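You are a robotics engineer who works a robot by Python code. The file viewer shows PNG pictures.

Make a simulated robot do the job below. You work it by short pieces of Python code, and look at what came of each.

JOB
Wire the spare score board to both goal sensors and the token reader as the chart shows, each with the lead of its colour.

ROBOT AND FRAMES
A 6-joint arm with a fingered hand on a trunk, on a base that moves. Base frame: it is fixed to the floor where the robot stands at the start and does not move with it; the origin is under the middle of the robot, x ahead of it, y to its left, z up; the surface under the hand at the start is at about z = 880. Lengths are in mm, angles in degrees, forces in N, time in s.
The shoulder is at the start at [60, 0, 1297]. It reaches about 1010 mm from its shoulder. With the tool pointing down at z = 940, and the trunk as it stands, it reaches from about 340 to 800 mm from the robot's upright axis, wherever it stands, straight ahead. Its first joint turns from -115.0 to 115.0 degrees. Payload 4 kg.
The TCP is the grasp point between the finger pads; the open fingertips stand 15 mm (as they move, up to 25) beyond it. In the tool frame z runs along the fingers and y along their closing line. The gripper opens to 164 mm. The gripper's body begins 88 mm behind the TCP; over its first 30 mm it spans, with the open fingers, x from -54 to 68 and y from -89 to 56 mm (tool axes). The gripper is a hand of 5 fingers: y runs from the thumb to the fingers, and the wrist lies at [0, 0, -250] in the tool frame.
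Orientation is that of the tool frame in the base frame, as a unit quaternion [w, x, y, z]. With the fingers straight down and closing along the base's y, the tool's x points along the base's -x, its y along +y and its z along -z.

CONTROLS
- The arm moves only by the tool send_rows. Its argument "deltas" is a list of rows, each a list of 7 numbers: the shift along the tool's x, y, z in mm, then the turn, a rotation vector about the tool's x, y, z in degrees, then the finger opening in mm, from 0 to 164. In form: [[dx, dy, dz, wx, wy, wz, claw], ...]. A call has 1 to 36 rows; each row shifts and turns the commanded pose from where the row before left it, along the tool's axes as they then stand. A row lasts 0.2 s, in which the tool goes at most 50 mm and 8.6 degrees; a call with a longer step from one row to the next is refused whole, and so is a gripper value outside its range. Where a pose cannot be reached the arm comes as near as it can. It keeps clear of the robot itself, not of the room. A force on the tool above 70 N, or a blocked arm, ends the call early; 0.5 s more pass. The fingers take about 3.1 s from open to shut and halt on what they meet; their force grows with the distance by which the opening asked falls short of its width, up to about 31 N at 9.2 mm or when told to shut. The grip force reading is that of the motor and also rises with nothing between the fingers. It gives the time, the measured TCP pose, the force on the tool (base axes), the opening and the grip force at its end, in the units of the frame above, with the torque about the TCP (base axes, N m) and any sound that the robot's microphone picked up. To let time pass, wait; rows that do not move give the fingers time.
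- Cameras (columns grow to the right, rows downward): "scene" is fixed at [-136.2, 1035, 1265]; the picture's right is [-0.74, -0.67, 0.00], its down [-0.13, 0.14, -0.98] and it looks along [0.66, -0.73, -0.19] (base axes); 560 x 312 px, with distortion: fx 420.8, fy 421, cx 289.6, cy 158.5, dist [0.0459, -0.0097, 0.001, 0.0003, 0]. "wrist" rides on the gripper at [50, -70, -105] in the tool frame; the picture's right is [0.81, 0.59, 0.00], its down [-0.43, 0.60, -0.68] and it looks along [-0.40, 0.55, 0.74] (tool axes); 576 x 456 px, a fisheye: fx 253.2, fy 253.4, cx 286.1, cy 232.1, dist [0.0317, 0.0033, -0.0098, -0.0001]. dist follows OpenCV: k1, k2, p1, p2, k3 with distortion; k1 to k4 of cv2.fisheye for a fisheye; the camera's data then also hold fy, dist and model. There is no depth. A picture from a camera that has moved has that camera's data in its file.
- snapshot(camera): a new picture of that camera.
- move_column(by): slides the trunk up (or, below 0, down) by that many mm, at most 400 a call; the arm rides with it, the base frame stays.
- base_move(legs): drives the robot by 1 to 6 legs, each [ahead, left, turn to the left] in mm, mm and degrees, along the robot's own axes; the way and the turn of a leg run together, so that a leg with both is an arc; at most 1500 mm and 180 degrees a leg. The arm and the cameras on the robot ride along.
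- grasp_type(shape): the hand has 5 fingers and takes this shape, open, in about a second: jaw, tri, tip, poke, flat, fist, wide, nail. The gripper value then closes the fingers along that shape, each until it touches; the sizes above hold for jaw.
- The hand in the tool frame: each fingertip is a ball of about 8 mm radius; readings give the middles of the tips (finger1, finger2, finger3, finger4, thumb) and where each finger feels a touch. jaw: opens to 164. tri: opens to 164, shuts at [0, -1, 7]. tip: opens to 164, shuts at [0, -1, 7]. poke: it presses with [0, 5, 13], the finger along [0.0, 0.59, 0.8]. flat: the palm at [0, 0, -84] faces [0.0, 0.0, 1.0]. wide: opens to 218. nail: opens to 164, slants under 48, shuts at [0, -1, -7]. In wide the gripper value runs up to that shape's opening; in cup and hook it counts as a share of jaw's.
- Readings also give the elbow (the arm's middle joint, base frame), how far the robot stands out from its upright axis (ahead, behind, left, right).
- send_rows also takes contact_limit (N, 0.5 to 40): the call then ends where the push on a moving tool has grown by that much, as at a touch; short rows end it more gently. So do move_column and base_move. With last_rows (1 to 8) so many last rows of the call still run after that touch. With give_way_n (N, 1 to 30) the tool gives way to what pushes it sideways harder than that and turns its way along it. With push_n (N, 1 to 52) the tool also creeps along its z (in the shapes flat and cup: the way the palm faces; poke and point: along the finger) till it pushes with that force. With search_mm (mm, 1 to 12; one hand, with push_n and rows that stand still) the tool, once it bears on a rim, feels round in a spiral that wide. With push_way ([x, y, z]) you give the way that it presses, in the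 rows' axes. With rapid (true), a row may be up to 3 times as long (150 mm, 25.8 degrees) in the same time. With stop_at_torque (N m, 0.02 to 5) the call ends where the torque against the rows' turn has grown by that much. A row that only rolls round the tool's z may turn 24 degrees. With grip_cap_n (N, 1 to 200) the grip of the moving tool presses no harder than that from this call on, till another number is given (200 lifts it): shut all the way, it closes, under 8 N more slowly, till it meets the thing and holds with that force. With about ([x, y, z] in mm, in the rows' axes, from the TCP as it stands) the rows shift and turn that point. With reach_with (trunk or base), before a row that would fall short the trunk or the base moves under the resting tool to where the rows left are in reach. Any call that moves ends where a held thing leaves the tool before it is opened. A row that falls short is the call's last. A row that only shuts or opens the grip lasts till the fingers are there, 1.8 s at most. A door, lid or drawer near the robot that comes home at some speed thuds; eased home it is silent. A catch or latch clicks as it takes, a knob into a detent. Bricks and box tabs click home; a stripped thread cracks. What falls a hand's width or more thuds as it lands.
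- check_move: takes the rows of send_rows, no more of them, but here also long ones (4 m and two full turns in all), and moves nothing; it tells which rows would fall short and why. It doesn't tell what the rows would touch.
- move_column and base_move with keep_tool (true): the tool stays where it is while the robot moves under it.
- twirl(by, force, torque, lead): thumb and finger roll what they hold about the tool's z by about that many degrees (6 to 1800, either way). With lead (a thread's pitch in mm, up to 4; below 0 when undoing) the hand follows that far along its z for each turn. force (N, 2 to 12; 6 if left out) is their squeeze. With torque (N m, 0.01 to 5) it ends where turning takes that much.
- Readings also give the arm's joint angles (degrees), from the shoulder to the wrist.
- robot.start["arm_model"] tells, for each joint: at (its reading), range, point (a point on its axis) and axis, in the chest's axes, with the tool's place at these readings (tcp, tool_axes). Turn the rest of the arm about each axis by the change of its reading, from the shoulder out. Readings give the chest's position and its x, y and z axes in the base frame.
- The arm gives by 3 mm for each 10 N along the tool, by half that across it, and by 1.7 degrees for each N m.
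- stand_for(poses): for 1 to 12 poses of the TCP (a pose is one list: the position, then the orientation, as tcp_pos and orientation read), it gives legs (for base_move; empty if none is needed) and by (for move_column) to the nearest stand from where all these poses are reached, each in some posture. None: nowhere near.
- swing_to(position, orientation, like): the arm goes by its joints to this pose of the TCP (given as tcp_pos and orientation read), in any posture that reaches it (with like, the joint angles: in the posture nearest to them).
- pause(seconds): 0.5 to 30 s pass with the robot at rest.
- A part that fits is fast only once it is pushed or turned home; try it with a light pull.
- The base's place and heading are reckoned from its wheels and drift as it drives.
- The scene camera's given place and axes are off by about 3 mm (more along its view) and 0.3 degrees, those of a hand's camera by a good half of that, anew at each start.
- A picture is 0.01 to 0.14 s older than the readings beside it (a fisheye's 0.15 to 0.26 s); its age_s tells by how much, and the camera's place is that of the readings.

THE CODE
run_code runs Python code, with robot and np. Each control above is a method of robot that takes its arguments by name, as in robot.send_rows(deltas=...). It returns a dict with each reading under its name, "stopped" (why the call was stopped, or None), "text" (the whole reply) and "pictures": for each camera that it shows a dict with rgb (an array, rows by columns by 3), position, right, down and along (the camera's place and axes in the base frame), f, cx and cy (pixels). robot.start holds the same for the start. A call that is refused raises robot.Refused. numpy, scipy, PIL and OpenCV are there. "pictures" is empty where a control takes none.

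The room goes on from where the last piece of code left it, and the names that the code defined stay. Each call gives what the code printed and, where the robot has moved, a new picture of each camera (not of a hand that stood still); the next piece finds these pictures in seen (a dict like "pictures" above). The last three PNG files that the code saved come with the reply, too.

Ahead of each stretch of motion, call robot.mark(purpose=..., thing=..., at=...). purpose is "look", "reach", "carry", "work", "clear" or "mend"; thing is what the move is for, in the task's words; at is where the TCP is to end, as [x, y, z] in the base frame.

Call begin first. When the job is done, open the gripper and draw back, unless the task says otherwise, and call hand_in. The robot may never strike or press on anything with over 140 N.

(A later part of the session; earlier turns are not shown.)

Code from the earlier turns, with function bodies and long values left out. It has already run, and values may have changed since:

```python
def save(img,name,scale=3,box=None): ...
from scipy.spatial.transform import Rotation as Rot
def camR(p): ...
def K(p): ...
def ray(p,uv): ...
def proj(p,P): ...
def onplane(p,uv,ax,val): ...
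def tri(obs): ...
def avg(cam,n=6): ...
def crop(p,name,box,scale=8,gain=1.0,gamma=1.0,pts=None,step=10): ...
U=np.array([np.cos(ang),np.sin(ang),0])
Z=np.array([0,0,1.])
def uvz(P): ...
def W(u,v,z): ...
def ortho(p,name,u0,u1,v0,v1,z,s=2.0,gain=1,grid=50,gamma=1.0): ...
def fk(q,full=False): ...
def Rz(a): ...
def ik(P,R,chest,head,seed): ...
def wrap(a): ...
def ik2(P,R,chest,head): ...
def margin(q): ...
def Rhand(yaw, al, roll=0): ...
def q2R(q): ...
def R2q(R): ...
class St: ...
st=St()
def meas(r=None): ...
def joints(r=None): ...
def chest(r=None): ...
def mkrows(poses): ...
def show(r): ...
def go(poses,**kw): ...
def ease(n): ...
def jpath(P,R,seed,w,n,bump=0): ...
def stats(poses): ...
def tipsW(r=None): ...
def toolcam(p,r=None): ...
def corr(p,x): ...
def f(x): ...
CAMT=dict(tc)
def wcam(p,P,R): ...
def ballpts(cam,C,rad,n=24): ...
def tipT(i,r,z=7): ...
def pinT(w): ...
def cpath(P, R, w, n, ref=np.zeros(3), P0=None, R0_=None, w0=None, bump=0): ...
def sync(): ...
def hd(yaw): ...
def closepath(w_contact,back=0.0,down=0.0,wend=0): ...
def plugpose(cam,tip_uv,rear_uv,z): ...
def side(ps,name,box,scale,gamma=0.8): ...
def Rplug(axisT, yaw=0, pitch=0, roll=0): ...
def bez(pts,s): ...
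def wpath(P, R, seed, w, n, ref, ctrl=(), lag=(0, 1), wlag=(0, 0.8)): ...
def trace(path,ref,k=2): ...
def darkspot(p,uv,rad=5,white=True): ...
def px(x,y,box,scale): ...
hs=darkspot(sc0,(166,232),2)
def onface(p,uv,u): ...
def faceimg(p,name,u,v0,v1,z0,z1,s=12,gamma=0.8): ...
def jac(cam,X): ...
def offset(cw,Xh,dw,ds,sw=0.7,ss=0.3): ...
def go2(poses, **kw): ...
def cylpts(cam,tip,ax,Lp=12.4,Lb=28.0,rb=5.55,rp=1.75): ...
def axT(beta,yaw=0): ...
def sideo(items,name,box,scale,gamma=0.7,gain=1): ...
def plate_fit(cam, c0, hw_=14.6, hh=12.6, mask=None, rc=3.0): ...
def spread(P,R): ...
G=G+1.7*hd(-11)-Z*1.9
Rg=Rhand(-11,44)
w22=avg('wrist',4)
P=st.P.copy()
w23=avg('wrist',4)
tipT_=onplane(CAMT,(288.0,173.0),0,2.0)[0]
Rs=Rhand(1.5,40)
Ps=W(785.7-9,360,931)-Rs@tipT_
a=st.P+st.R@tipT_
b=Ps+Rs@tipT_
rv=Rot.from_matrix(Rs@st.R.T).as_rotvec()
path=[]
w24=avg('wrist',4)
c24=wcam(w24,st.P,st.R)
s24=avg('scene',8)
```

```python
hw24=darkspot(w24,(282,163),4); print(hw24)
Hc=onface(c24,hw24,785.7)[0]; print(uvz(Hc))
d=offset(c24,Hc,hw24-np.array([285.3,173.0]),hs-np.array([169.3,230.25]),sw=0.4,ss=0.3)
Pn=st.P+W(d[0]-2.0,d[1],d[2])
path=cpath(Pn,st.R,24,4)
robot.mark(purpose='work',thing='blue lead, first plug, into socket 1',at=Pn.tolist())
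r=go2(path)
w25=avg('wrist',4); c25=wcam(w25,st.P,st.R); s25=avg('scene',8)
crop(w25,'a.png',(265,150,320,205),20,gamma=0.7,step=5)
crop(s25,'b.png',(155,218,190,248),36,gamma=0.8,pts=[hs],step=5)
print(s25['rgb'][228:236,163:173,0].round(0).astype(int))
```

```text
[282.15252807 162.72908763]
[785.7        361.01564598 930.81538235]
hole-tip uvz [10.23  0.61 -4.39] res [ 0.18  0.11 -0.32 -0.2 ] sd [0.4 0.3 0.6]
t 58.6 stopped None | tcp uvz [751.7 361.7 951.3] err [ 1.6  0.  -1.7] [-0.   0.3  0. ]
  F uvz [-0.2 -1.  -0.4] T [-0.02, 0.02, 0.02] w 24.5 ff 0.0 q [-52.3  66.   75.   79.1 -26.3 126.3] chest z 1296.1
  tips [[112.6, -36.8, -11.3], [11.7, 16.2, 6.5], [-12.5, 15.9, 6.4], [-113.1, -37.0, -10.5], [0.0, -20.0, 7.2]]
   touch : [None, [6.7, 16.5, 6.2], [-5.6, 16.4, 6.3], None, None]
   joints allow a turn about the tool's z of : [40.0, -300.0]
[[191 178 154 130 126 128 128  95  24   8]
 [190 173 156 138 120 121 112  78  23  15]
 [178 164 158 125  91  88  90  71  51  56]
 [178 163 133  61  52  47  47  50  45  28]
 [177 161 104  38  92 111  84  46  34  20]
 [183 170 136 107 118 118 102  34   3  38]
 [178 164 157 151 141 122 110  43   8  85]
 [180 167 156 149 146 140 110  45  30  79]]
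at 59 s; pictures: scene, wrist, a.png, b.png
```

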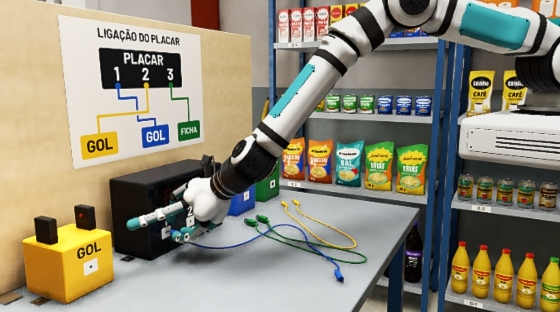

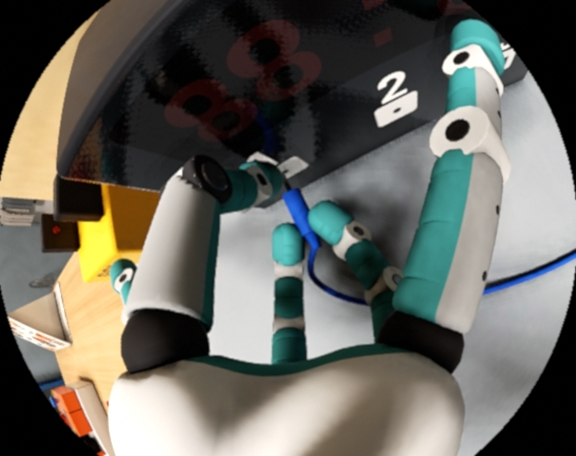

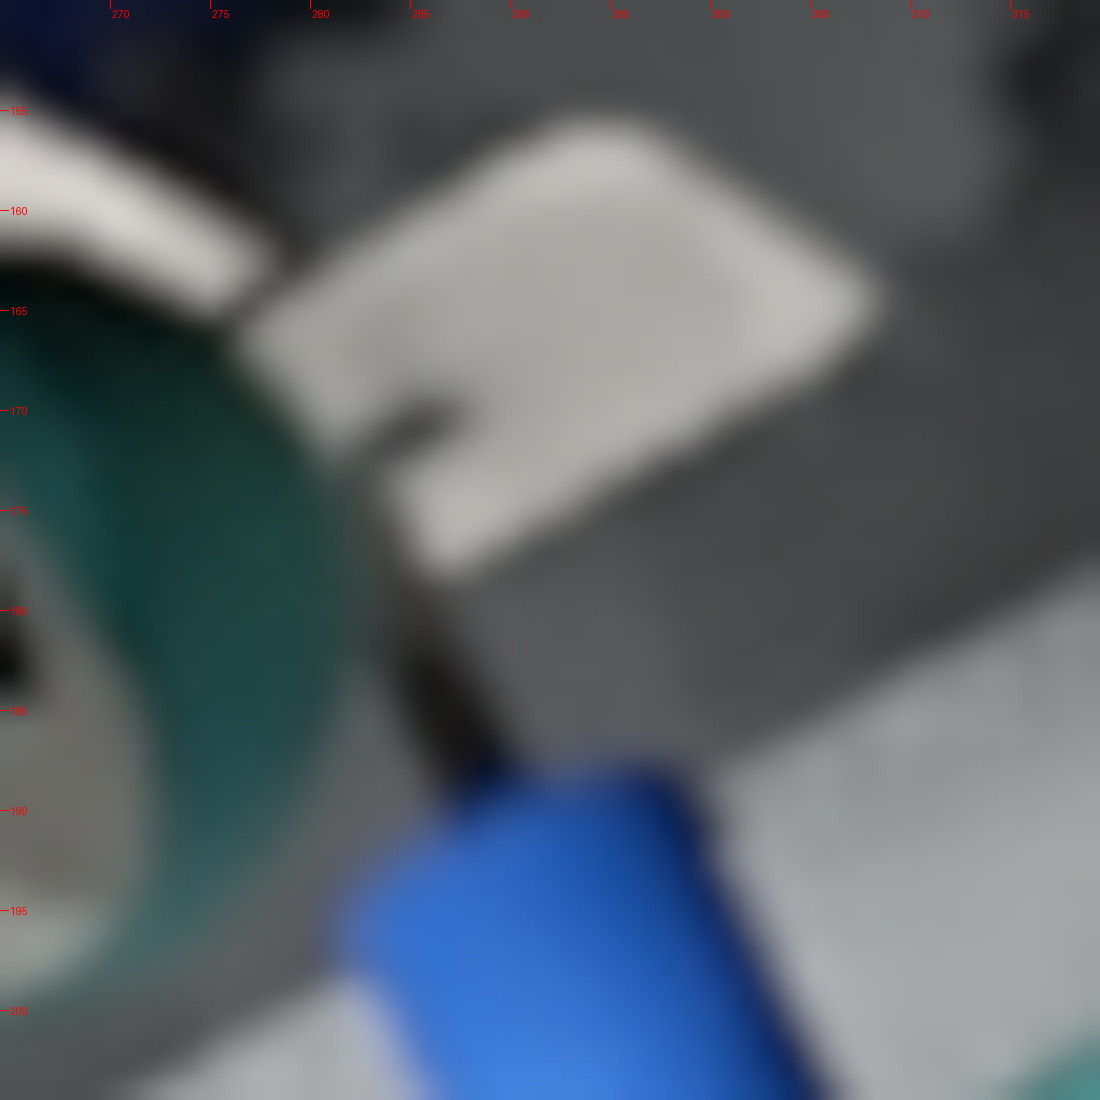

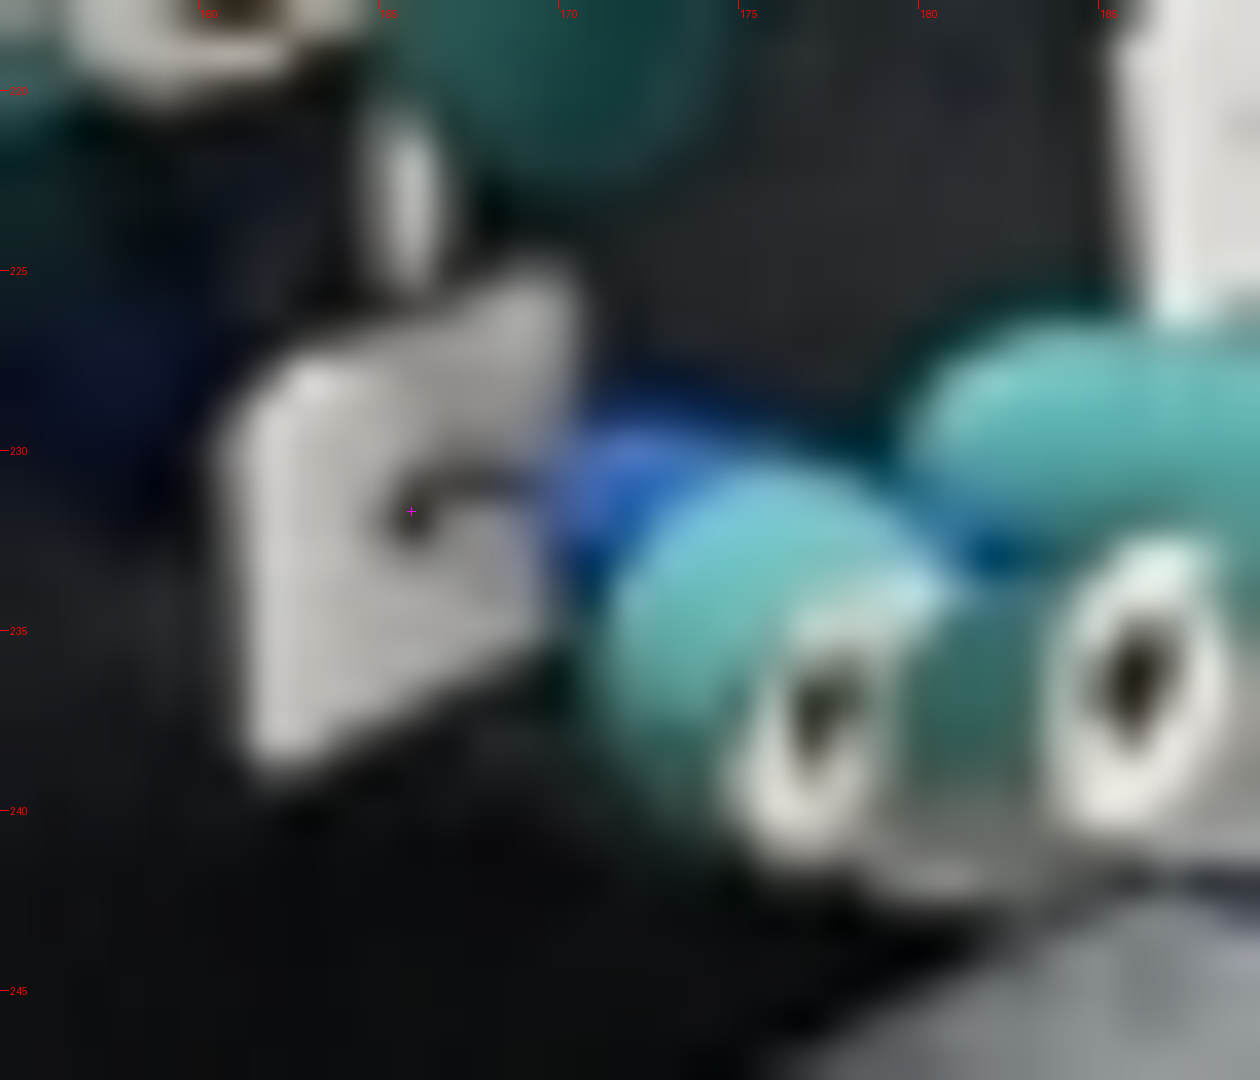

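```python
sideo([(w23,None),(w24,None),(w25,None)],'a.png',(270,160,330,255),10,0.6)
side([s24,s25],'b.png',(160,215,200,248),20,0.7)
```

```text
at 59 s; pictures: a.png, b.png
```

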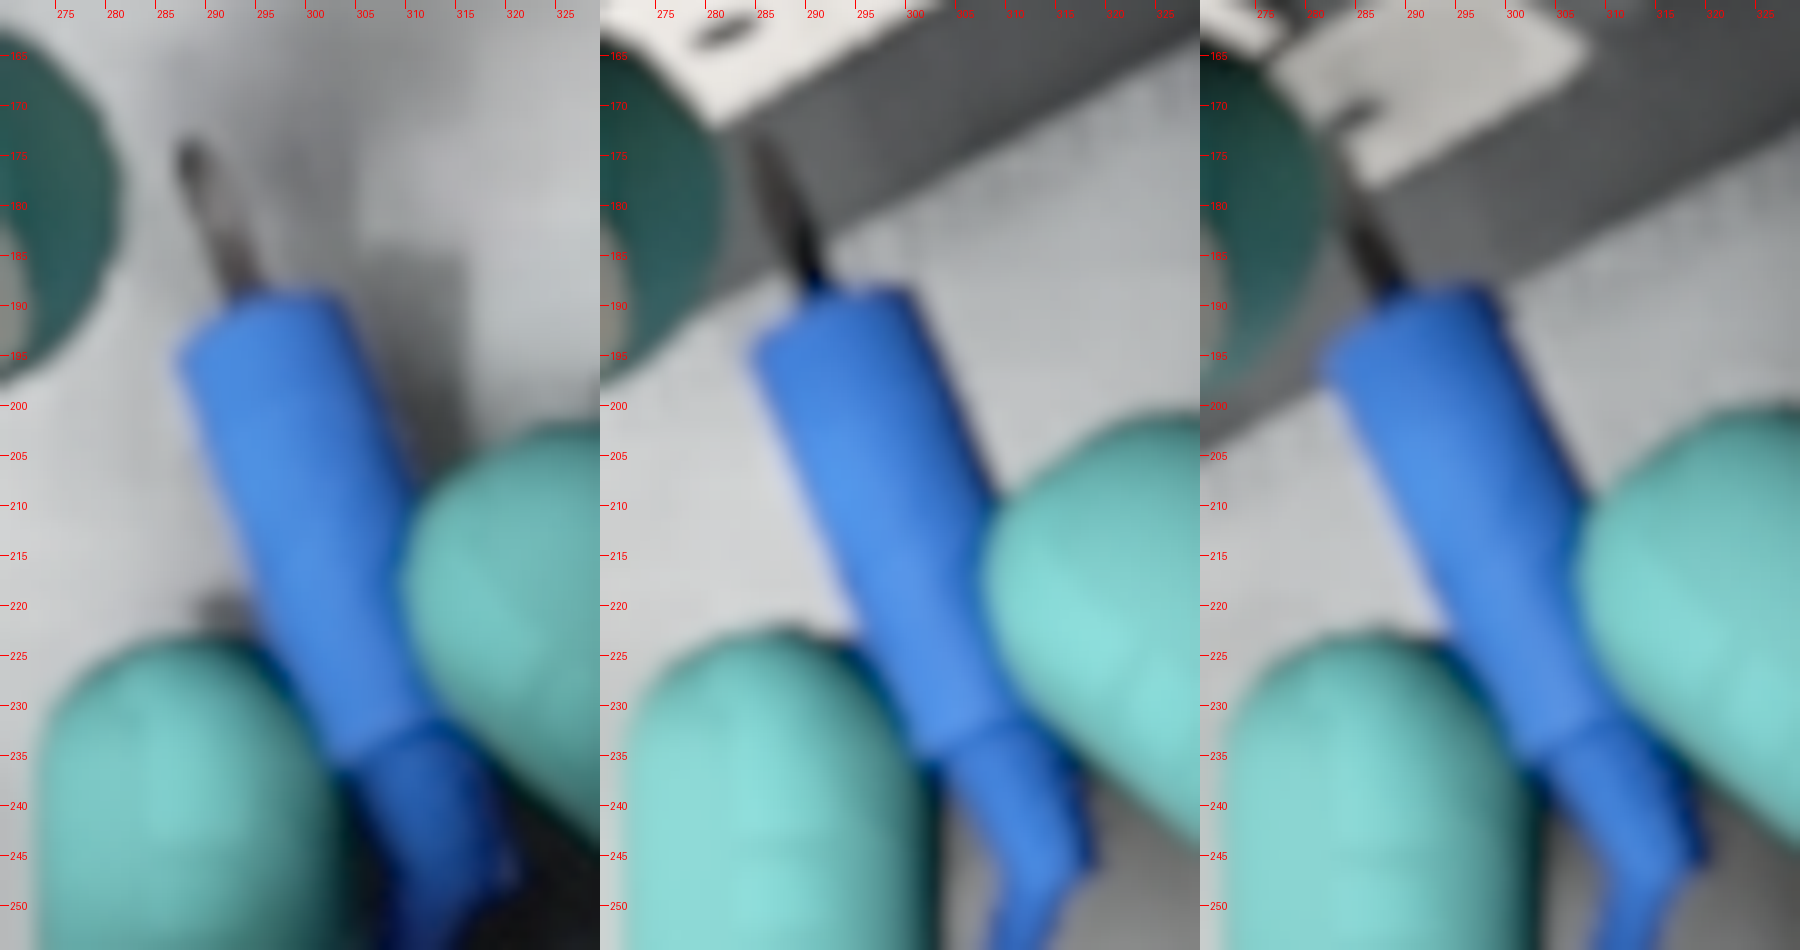

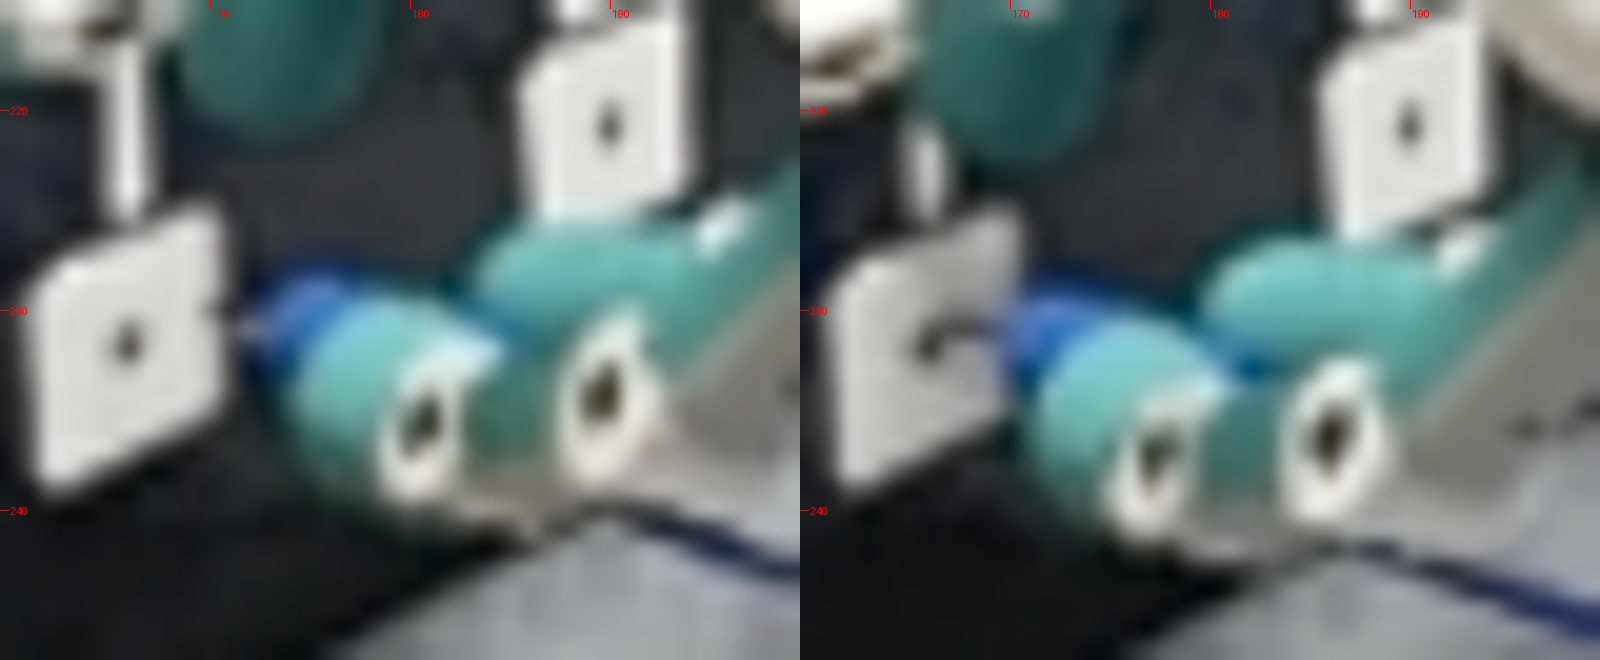

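```python
P=st.P.copy(); Rc=st.R.copy()
path=[(P+W(0,-0.9,-1.5),Rc,24),(P+W(0.4,-1.7,-3.0),Rc,24),(P+W(1.4,-1.7,-3.0),Rc,24),(P+W(2.6,-1.7,-3.0),Rc,24)]
r=go2(path,grip_cap_n=20)
w26=avg('wrist',4); c26=wcam(w26,st.P,st.R); s26=avg('scene',8)
sideo([(w25,None),(w26,None)],'a.png',(270,155,325,245),15,0.6)
side([s25,s26],'b.png',(158,222,180,242),36,0.8)
print(s26['rgb'][228:236,163:173,0].round(0).astype(int))
```

```text
t 59.6 stopped None | tcp uvz [753.2 360.5 947.8] err [ 0.5  0.5 -2.2] [-0.   0.3  0. ]
  F uvz [-0.1 -0.7  0.2] T [0.01, 0.01, 0.04] w 23.2 ff 0.1 q [-52.   66.6  74.6  78.5 -26.2 126.8] chest z 1296.1
  tips [[112.6, -36.8, -11.3], [11.9, 16.1, 7.3], [-10.8, 15.9, 6.9], [-113.1, -37.0, -10.5], [0.0, -20.0, 7.2]]
   touch : [None, [6.0, 17.6, 8.0], [-5.2, 18.3, 8.0], None, None]
   joints allow a turn about the tool's z of : [40.0, -300.0]
[[193 179 148 115 107 115 128 100  31  16]
 [194 176 142 117 114 120 124  98  28  10]
 [186 174 146 113 109 116 112  84  18   5]
 [183 174 140  66  90 114 105  74  35  36]
 [177 163 108  33  40  63  74  70  49  42]
 [181 168 131  96  64  49  42  38  35  21]
 [179 165 149 132 126 109  96  46  20  22]
 [178 164 152 144 133 110  88  31   2  56]]
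at 60 s; pictures: scene, wrist, a.png, b.png
```

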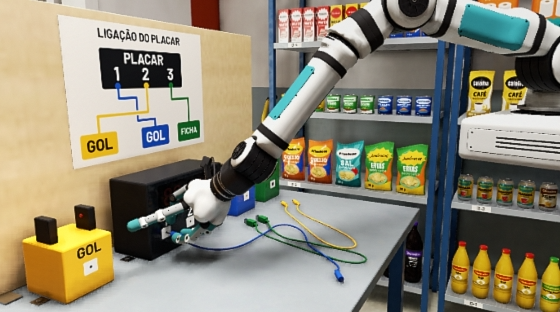

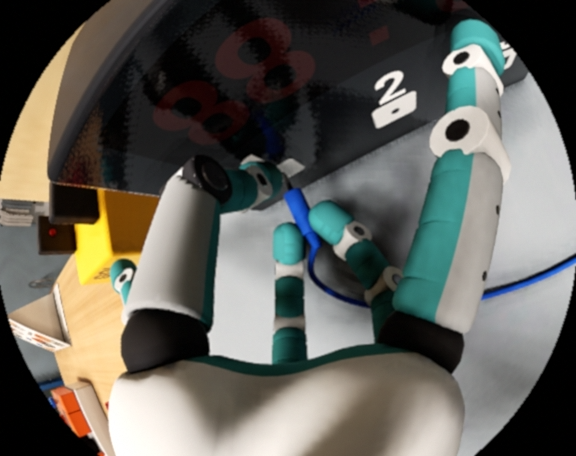

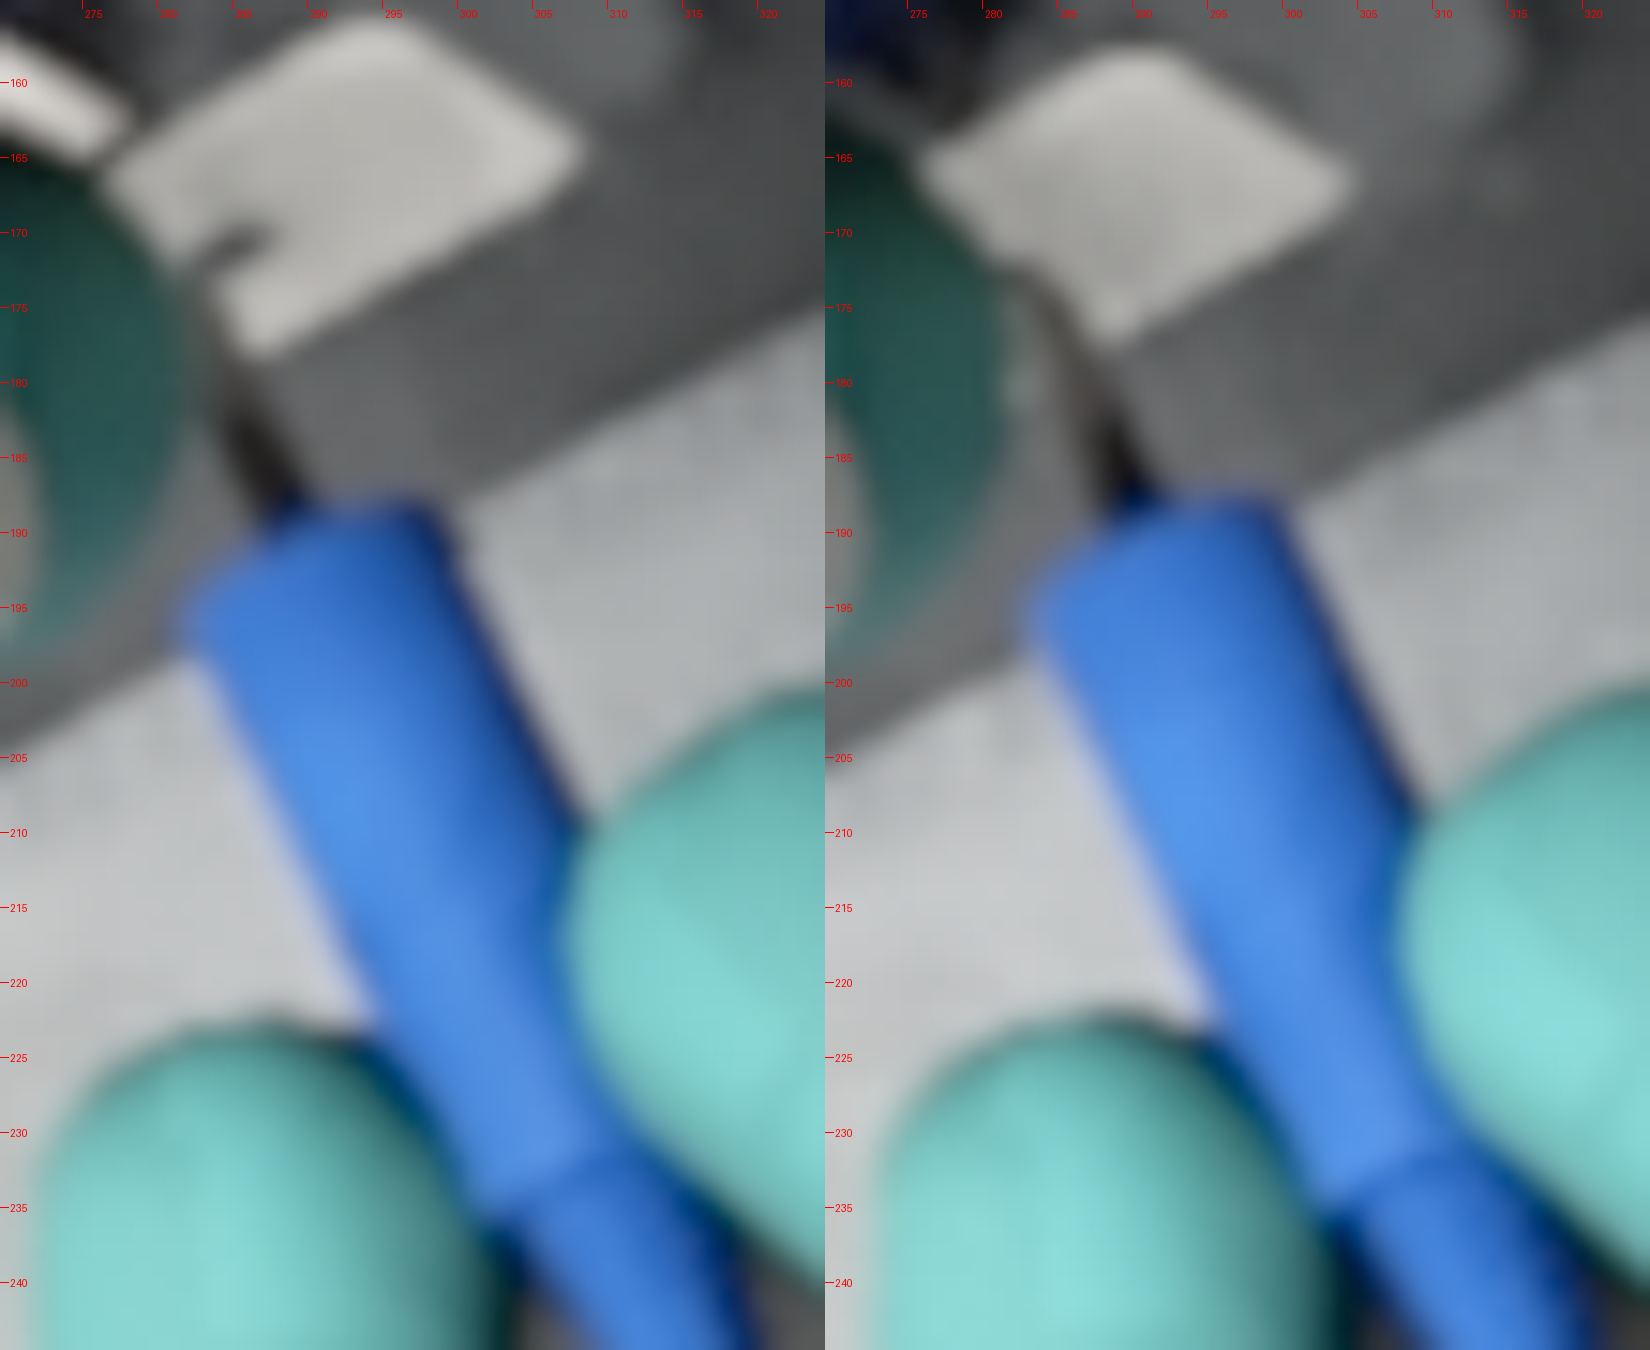

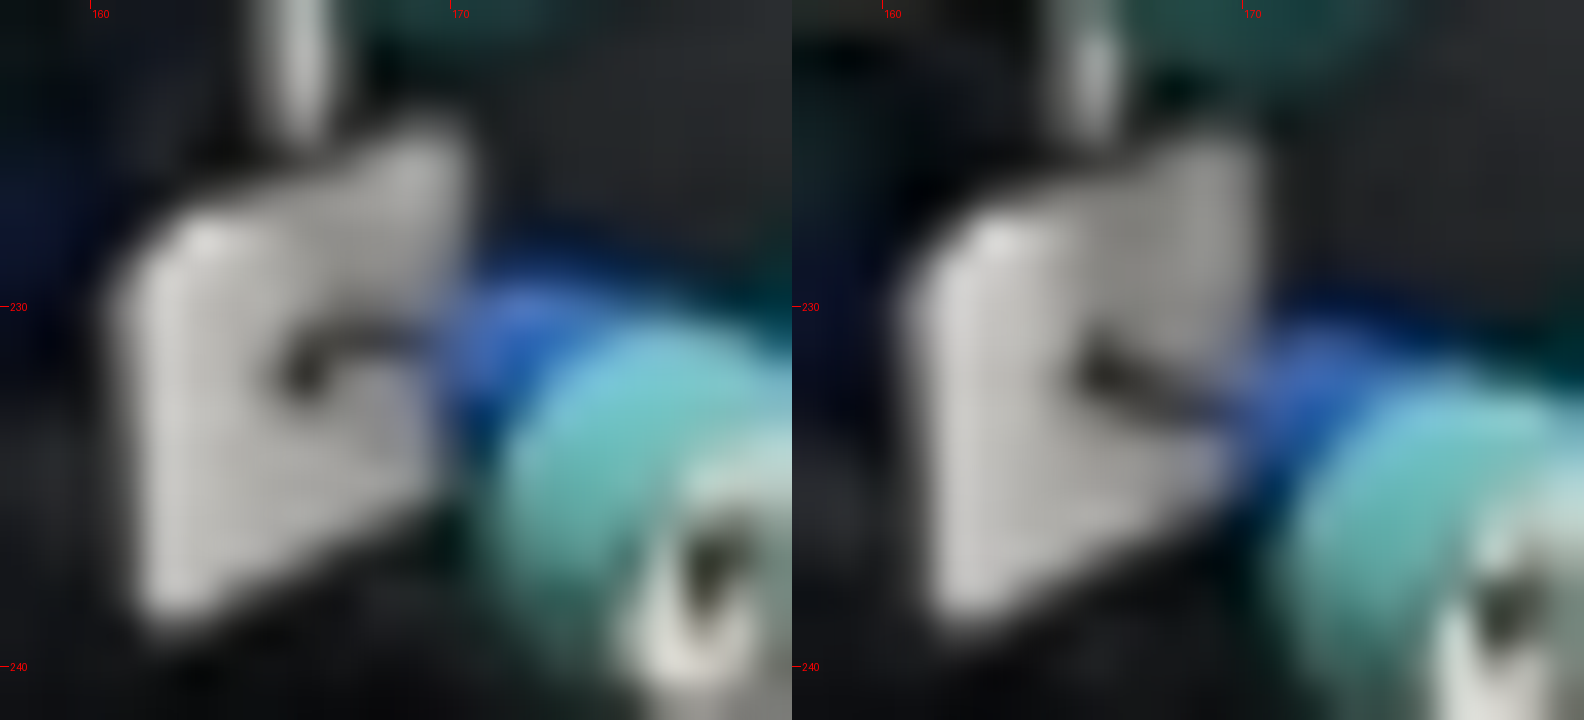

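```python
P=st.P.copy(); Rc=st.R.copy()
path=[(P+W(-0.2,0.9,1.6),Rc,24),(P+W(0.6,0.9,1.6),Rc,24),(P+W(1.8,0.9,1.6),Rc,24)]
r=go2(path)
w27=avg('wrist',4); c27=wcam(w27,st.P,st.R); s27=avg('scene',8)
sideo([(w26,None),(w27,None)],'a.png',(270,155,325,245),15,0.6)
side([s26,s27],'b.png',(158,222,180,242),36,0.8)
print(s27['rgb'][228:236,163:173,0].round(0).astype(int))
```

```text
t 60.8 stopped None | tcp uvz [755.1 359.5 950.2] err [ 0.6 -1.4 -1.4] [-0.   0.3  0. ]
  F uvz [-0.3 -0.2 -0.1] T [-0.02, 0.0, 0.02] w 22.8 ff 0.0 q [-51.9  66.5  74.3  79.3 -26.1 125.8] chest z 1296.1
  tips [[112.6, -36.8, -11.3], [11.2, 16.0, 6.5], [-12.9, 16.6, 7.3], [-113.1, -37.0, -10.5], [0.0, -20.0, 7.2]]
   touch : [None, [5.3, 18.0, 8.4], [-5.7, 18.3, 9.2], None, None]
   joints allow a turn about the tool's z of : [40.0, -300.0]
[[167 138 115 111 108 111 113  86  25  12]
 [168 142 127 111 100 101  98  73  18   1]
 [166 148 127 100  98  80  76  64  24  14]
 [161 151 116  62  75  75  54  45  29  34]
 [163 155 102  36  36  35  33  24  20  55]
 [176 166 128  91 114  74  24  18  53  91]
 [171 160 143 120 111  98  20  20  72  81]
 [174 166 156 141 121 115  47  36  74  74]]
at 61 s; pictures: scene, wrist, a.png, b.png
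```

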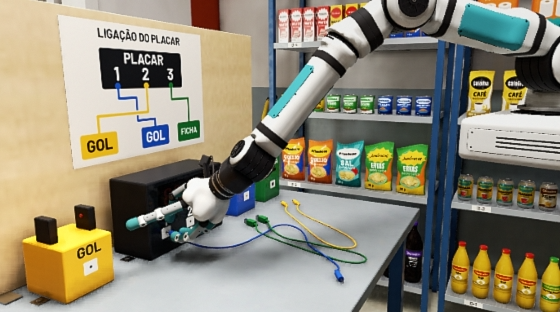

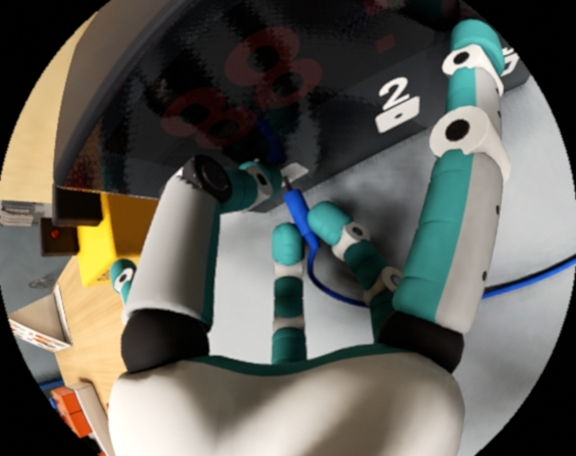

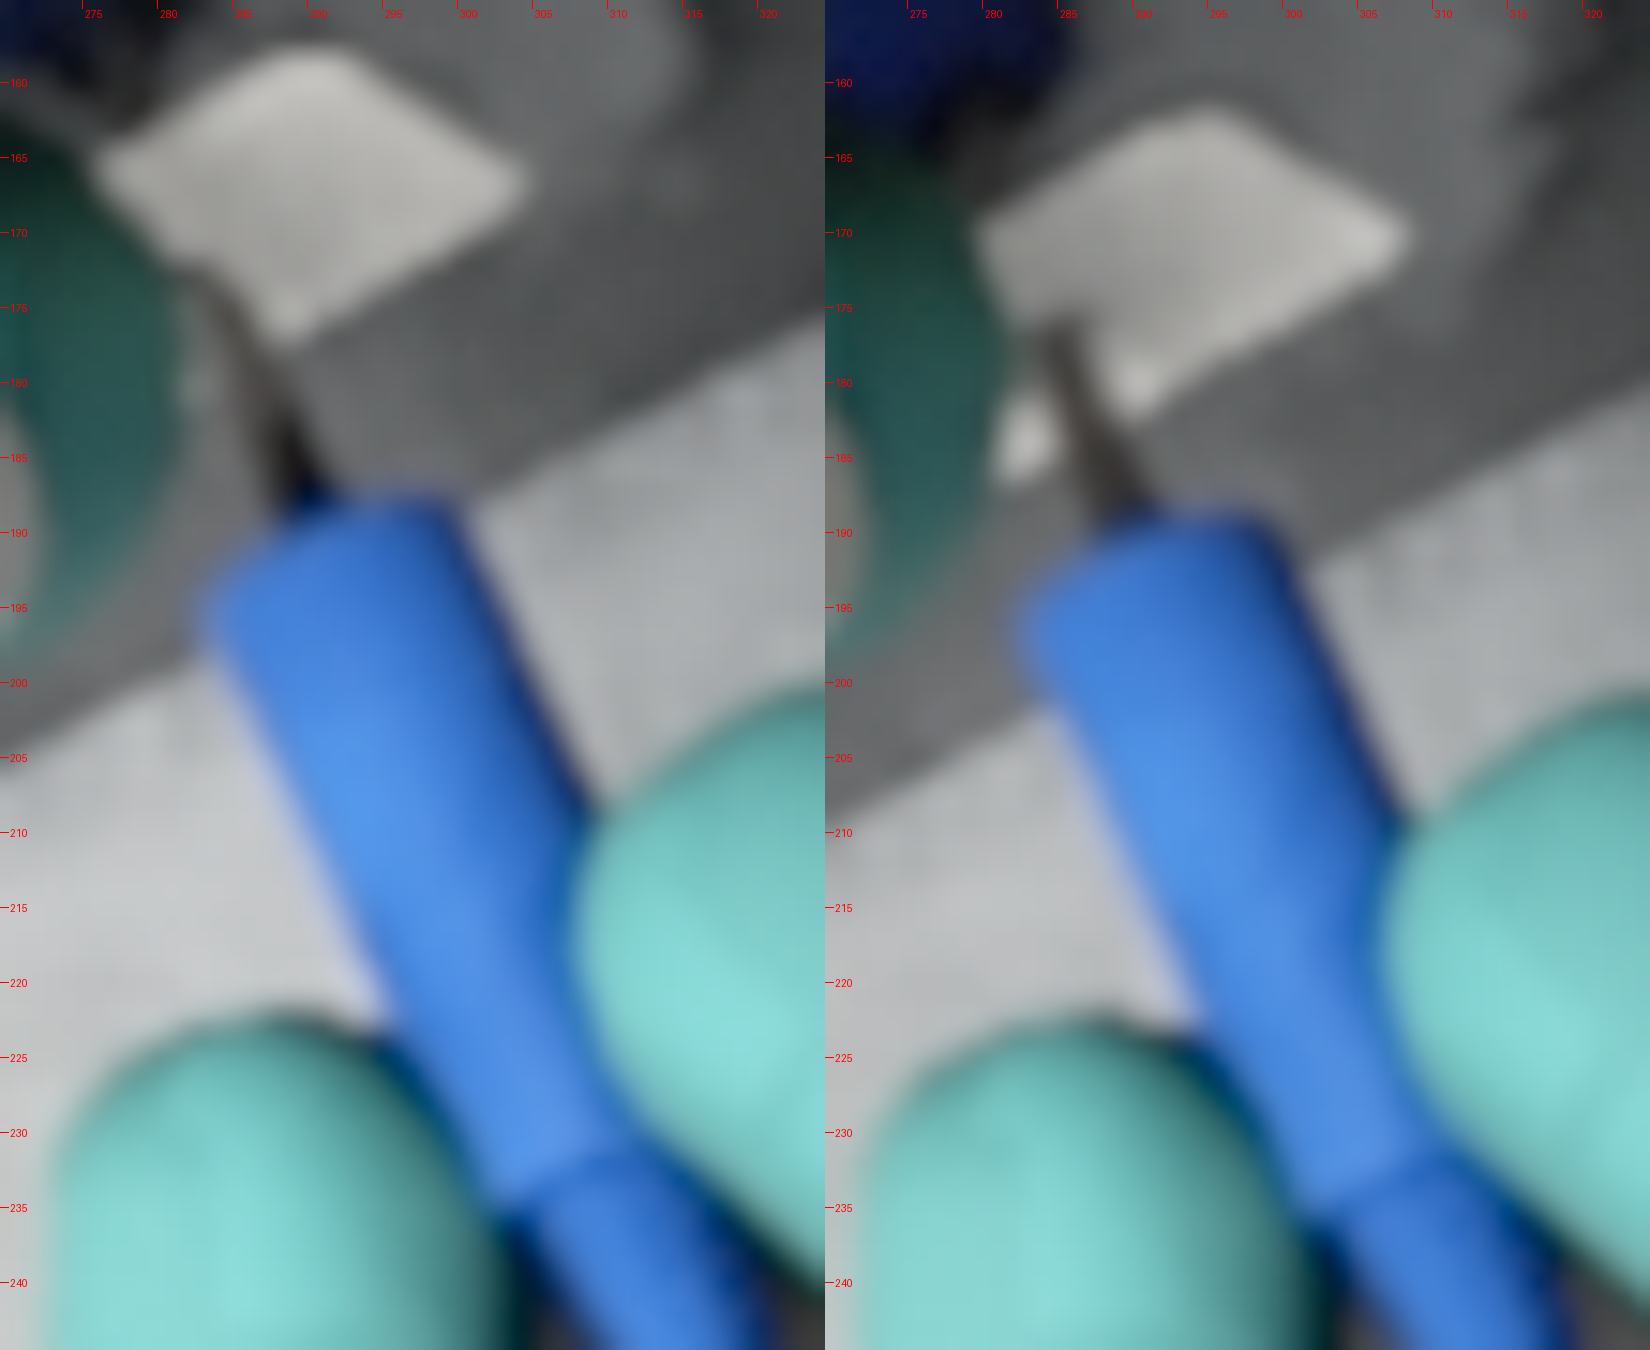

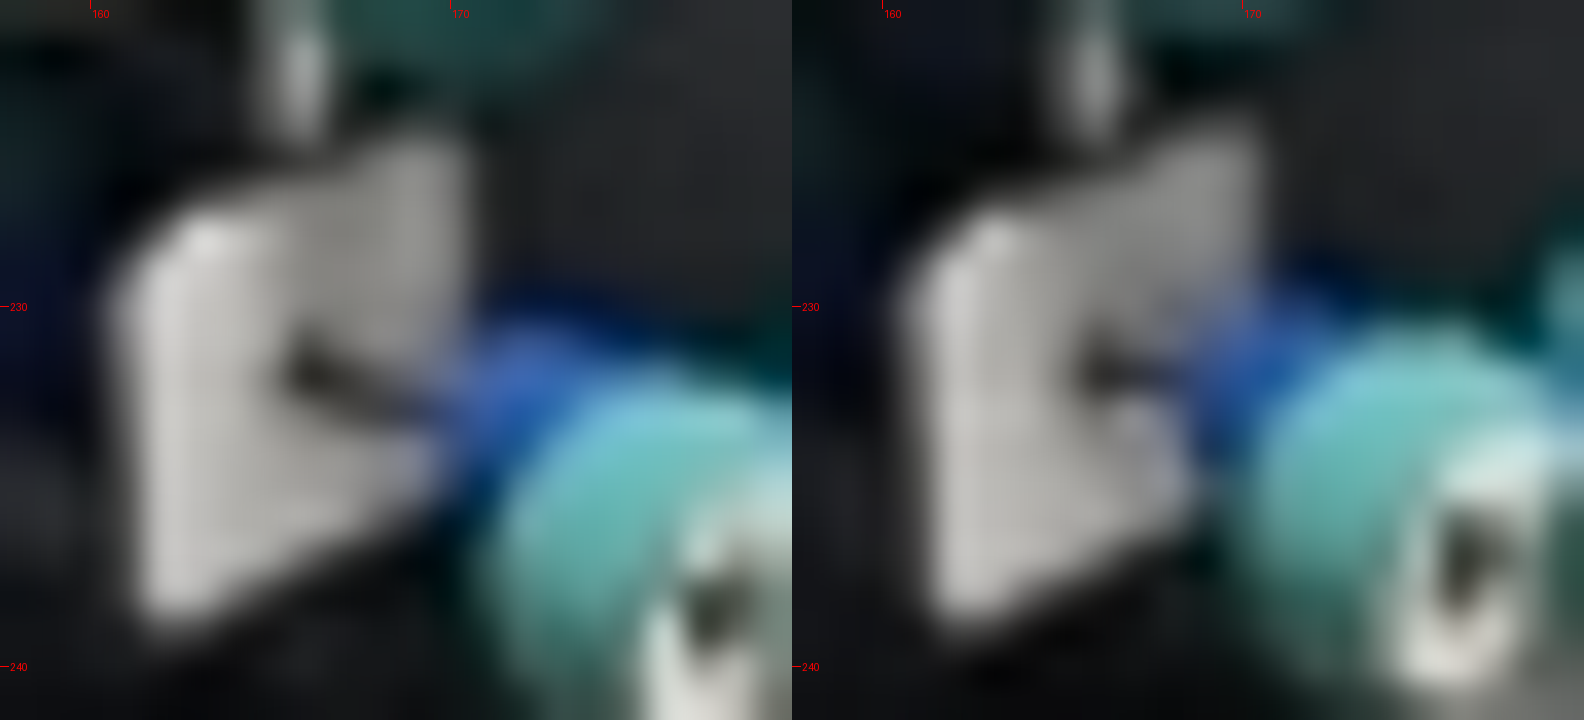

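```python
P=st.P.copy(); Rc=st.R.copy()
path=[(P+W(u,0,0),Rc,24) for u in(1,2,3,3,3)]
r=go2(path)
print('mean uvz',uvz(r['mean force']).round(2))
w28=avg('wrist',4); c28=wcam(w28,st.P,st.R); s28=avg('scene',8)
sideo([(w27,None),(w28,None)],'a.png',(270,155,325,245),15,0.6)
side([s27,s28],'b.png',(150,212,190,245),20,0.8)
```

```text
t 62.3 stopped None | tcp uvz [759.  360.5 951.3] err [ 1.5 -0.4 -0.3] [-0.   0.3  0. ]
  F uvz [ 0.3  0.2 -0.3] T [0.0, 0.0, -0.02] w 23.7 ff 0.0 q [-51.8  66.8  73.4  80.3 -25.9 124.6] chest z 1296.1
  tips [[112.8, -35.5, -10.7], [11.8, 16.0, 6.4], [-11.8, 15.8, 6.3], [-113.1, -37.0, -10.5], [0.0, -20.0, 7.2]]
   mean force : [-0.16, -0.16, -0.24]
   joints allow a turn about the tool's z of : [50.0, -290.0]
mean uvz [-0.2  -0.11 -0.24]
at 62 s; pictures: scene, wrist, a.png, b.png
```

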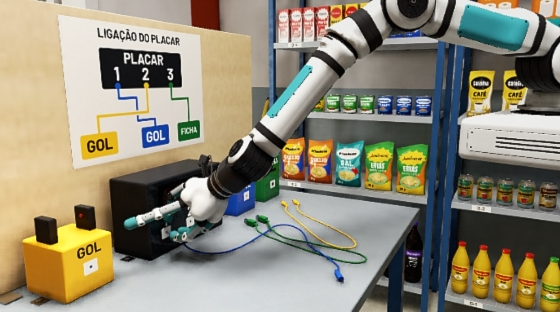

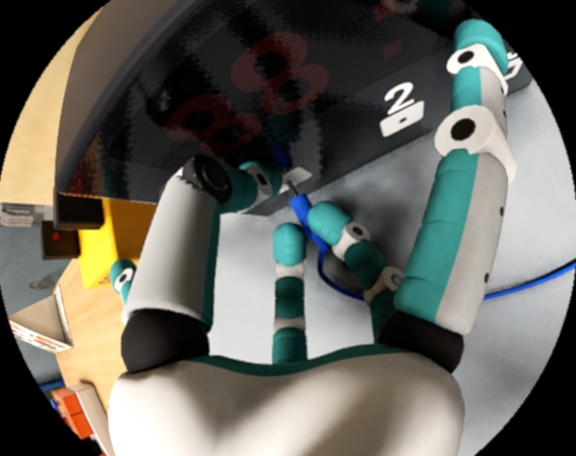

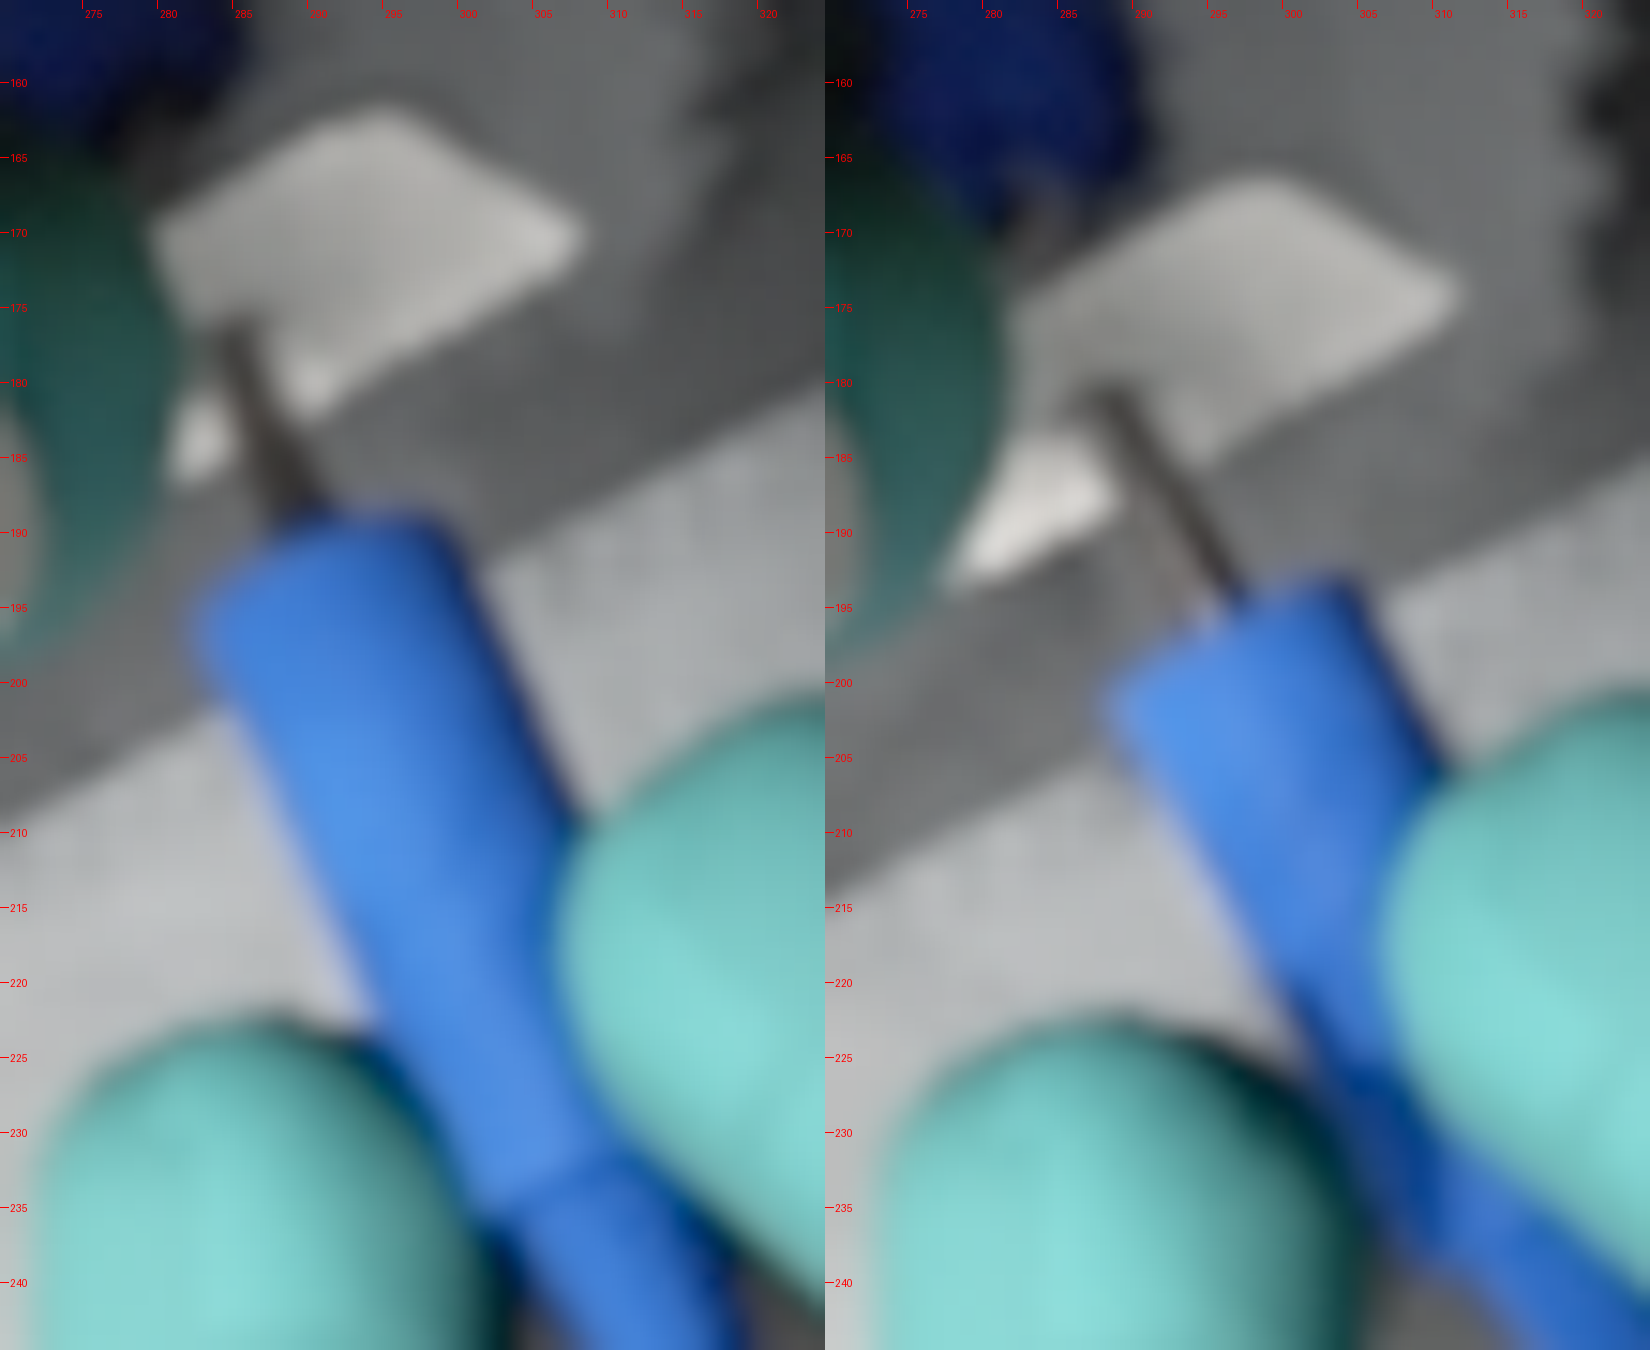

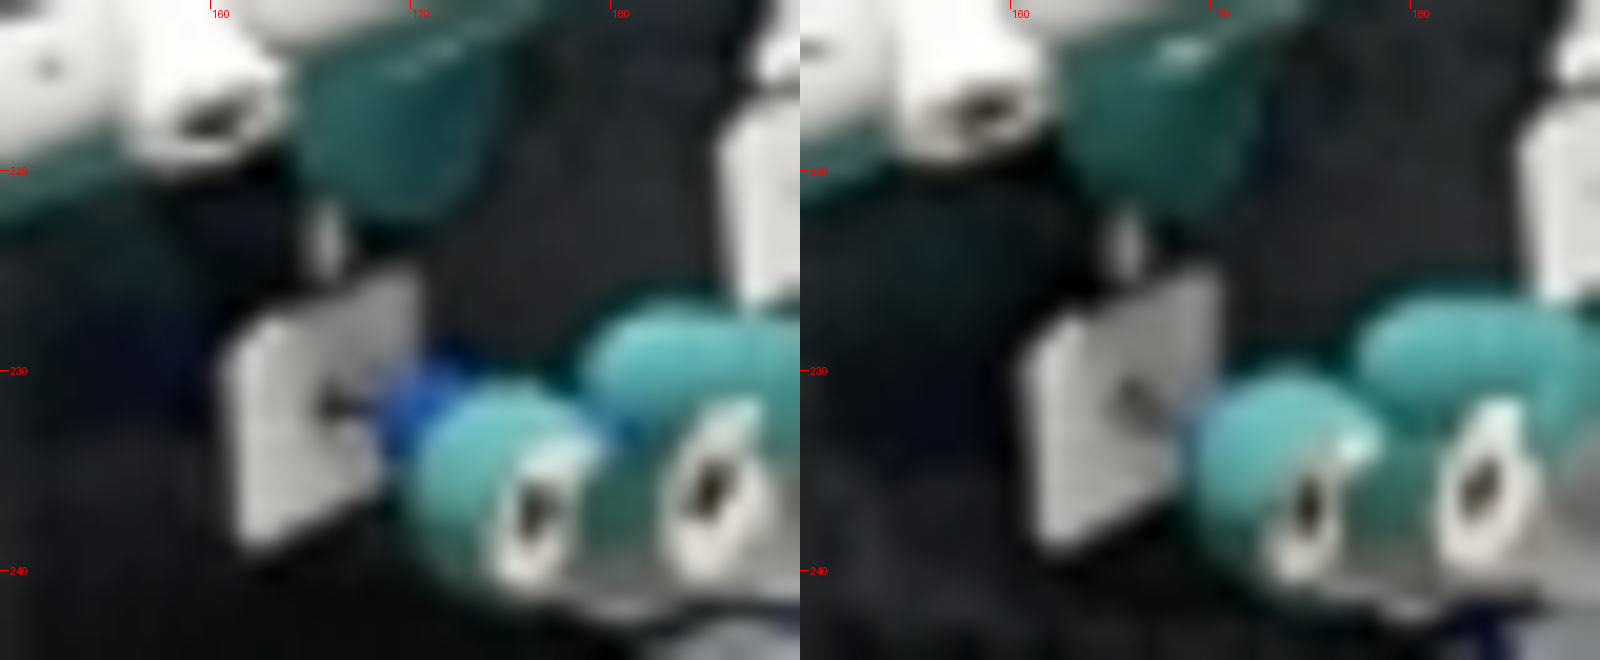

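```python
hw28=np.array([288.3,181.3]); Hc=onface(c28,hw28,785.7)[0]; print('hole',uvz(Hc).round(1))
def dirf(pitch,yaw): return hd(yaw)*np.cos(np.radians(pitch))+Z*np.sin(np.radians(pitch))
its=[]
for pitch,yaw,dep in[(14,0,2.0),(22,-3,2.3)]:
    ax=dirf(pitch,yaw); its.append((w28,cylpts(c28,Hc+ax*dep,ax,13.8,26.8)))
sideo(its,'a.png',(275,170,335,260),13,0.6)
crop(s28,'b.png',(150,205,280,275),11,gamma=0.8)
crop(w28,'c.png',(260,160,576,380),5,gamma=0.7,step=20)
```

```text
hole [785.7 360.8 928.2]
at 62 s; pictures: a.png, b.png, c.png
```

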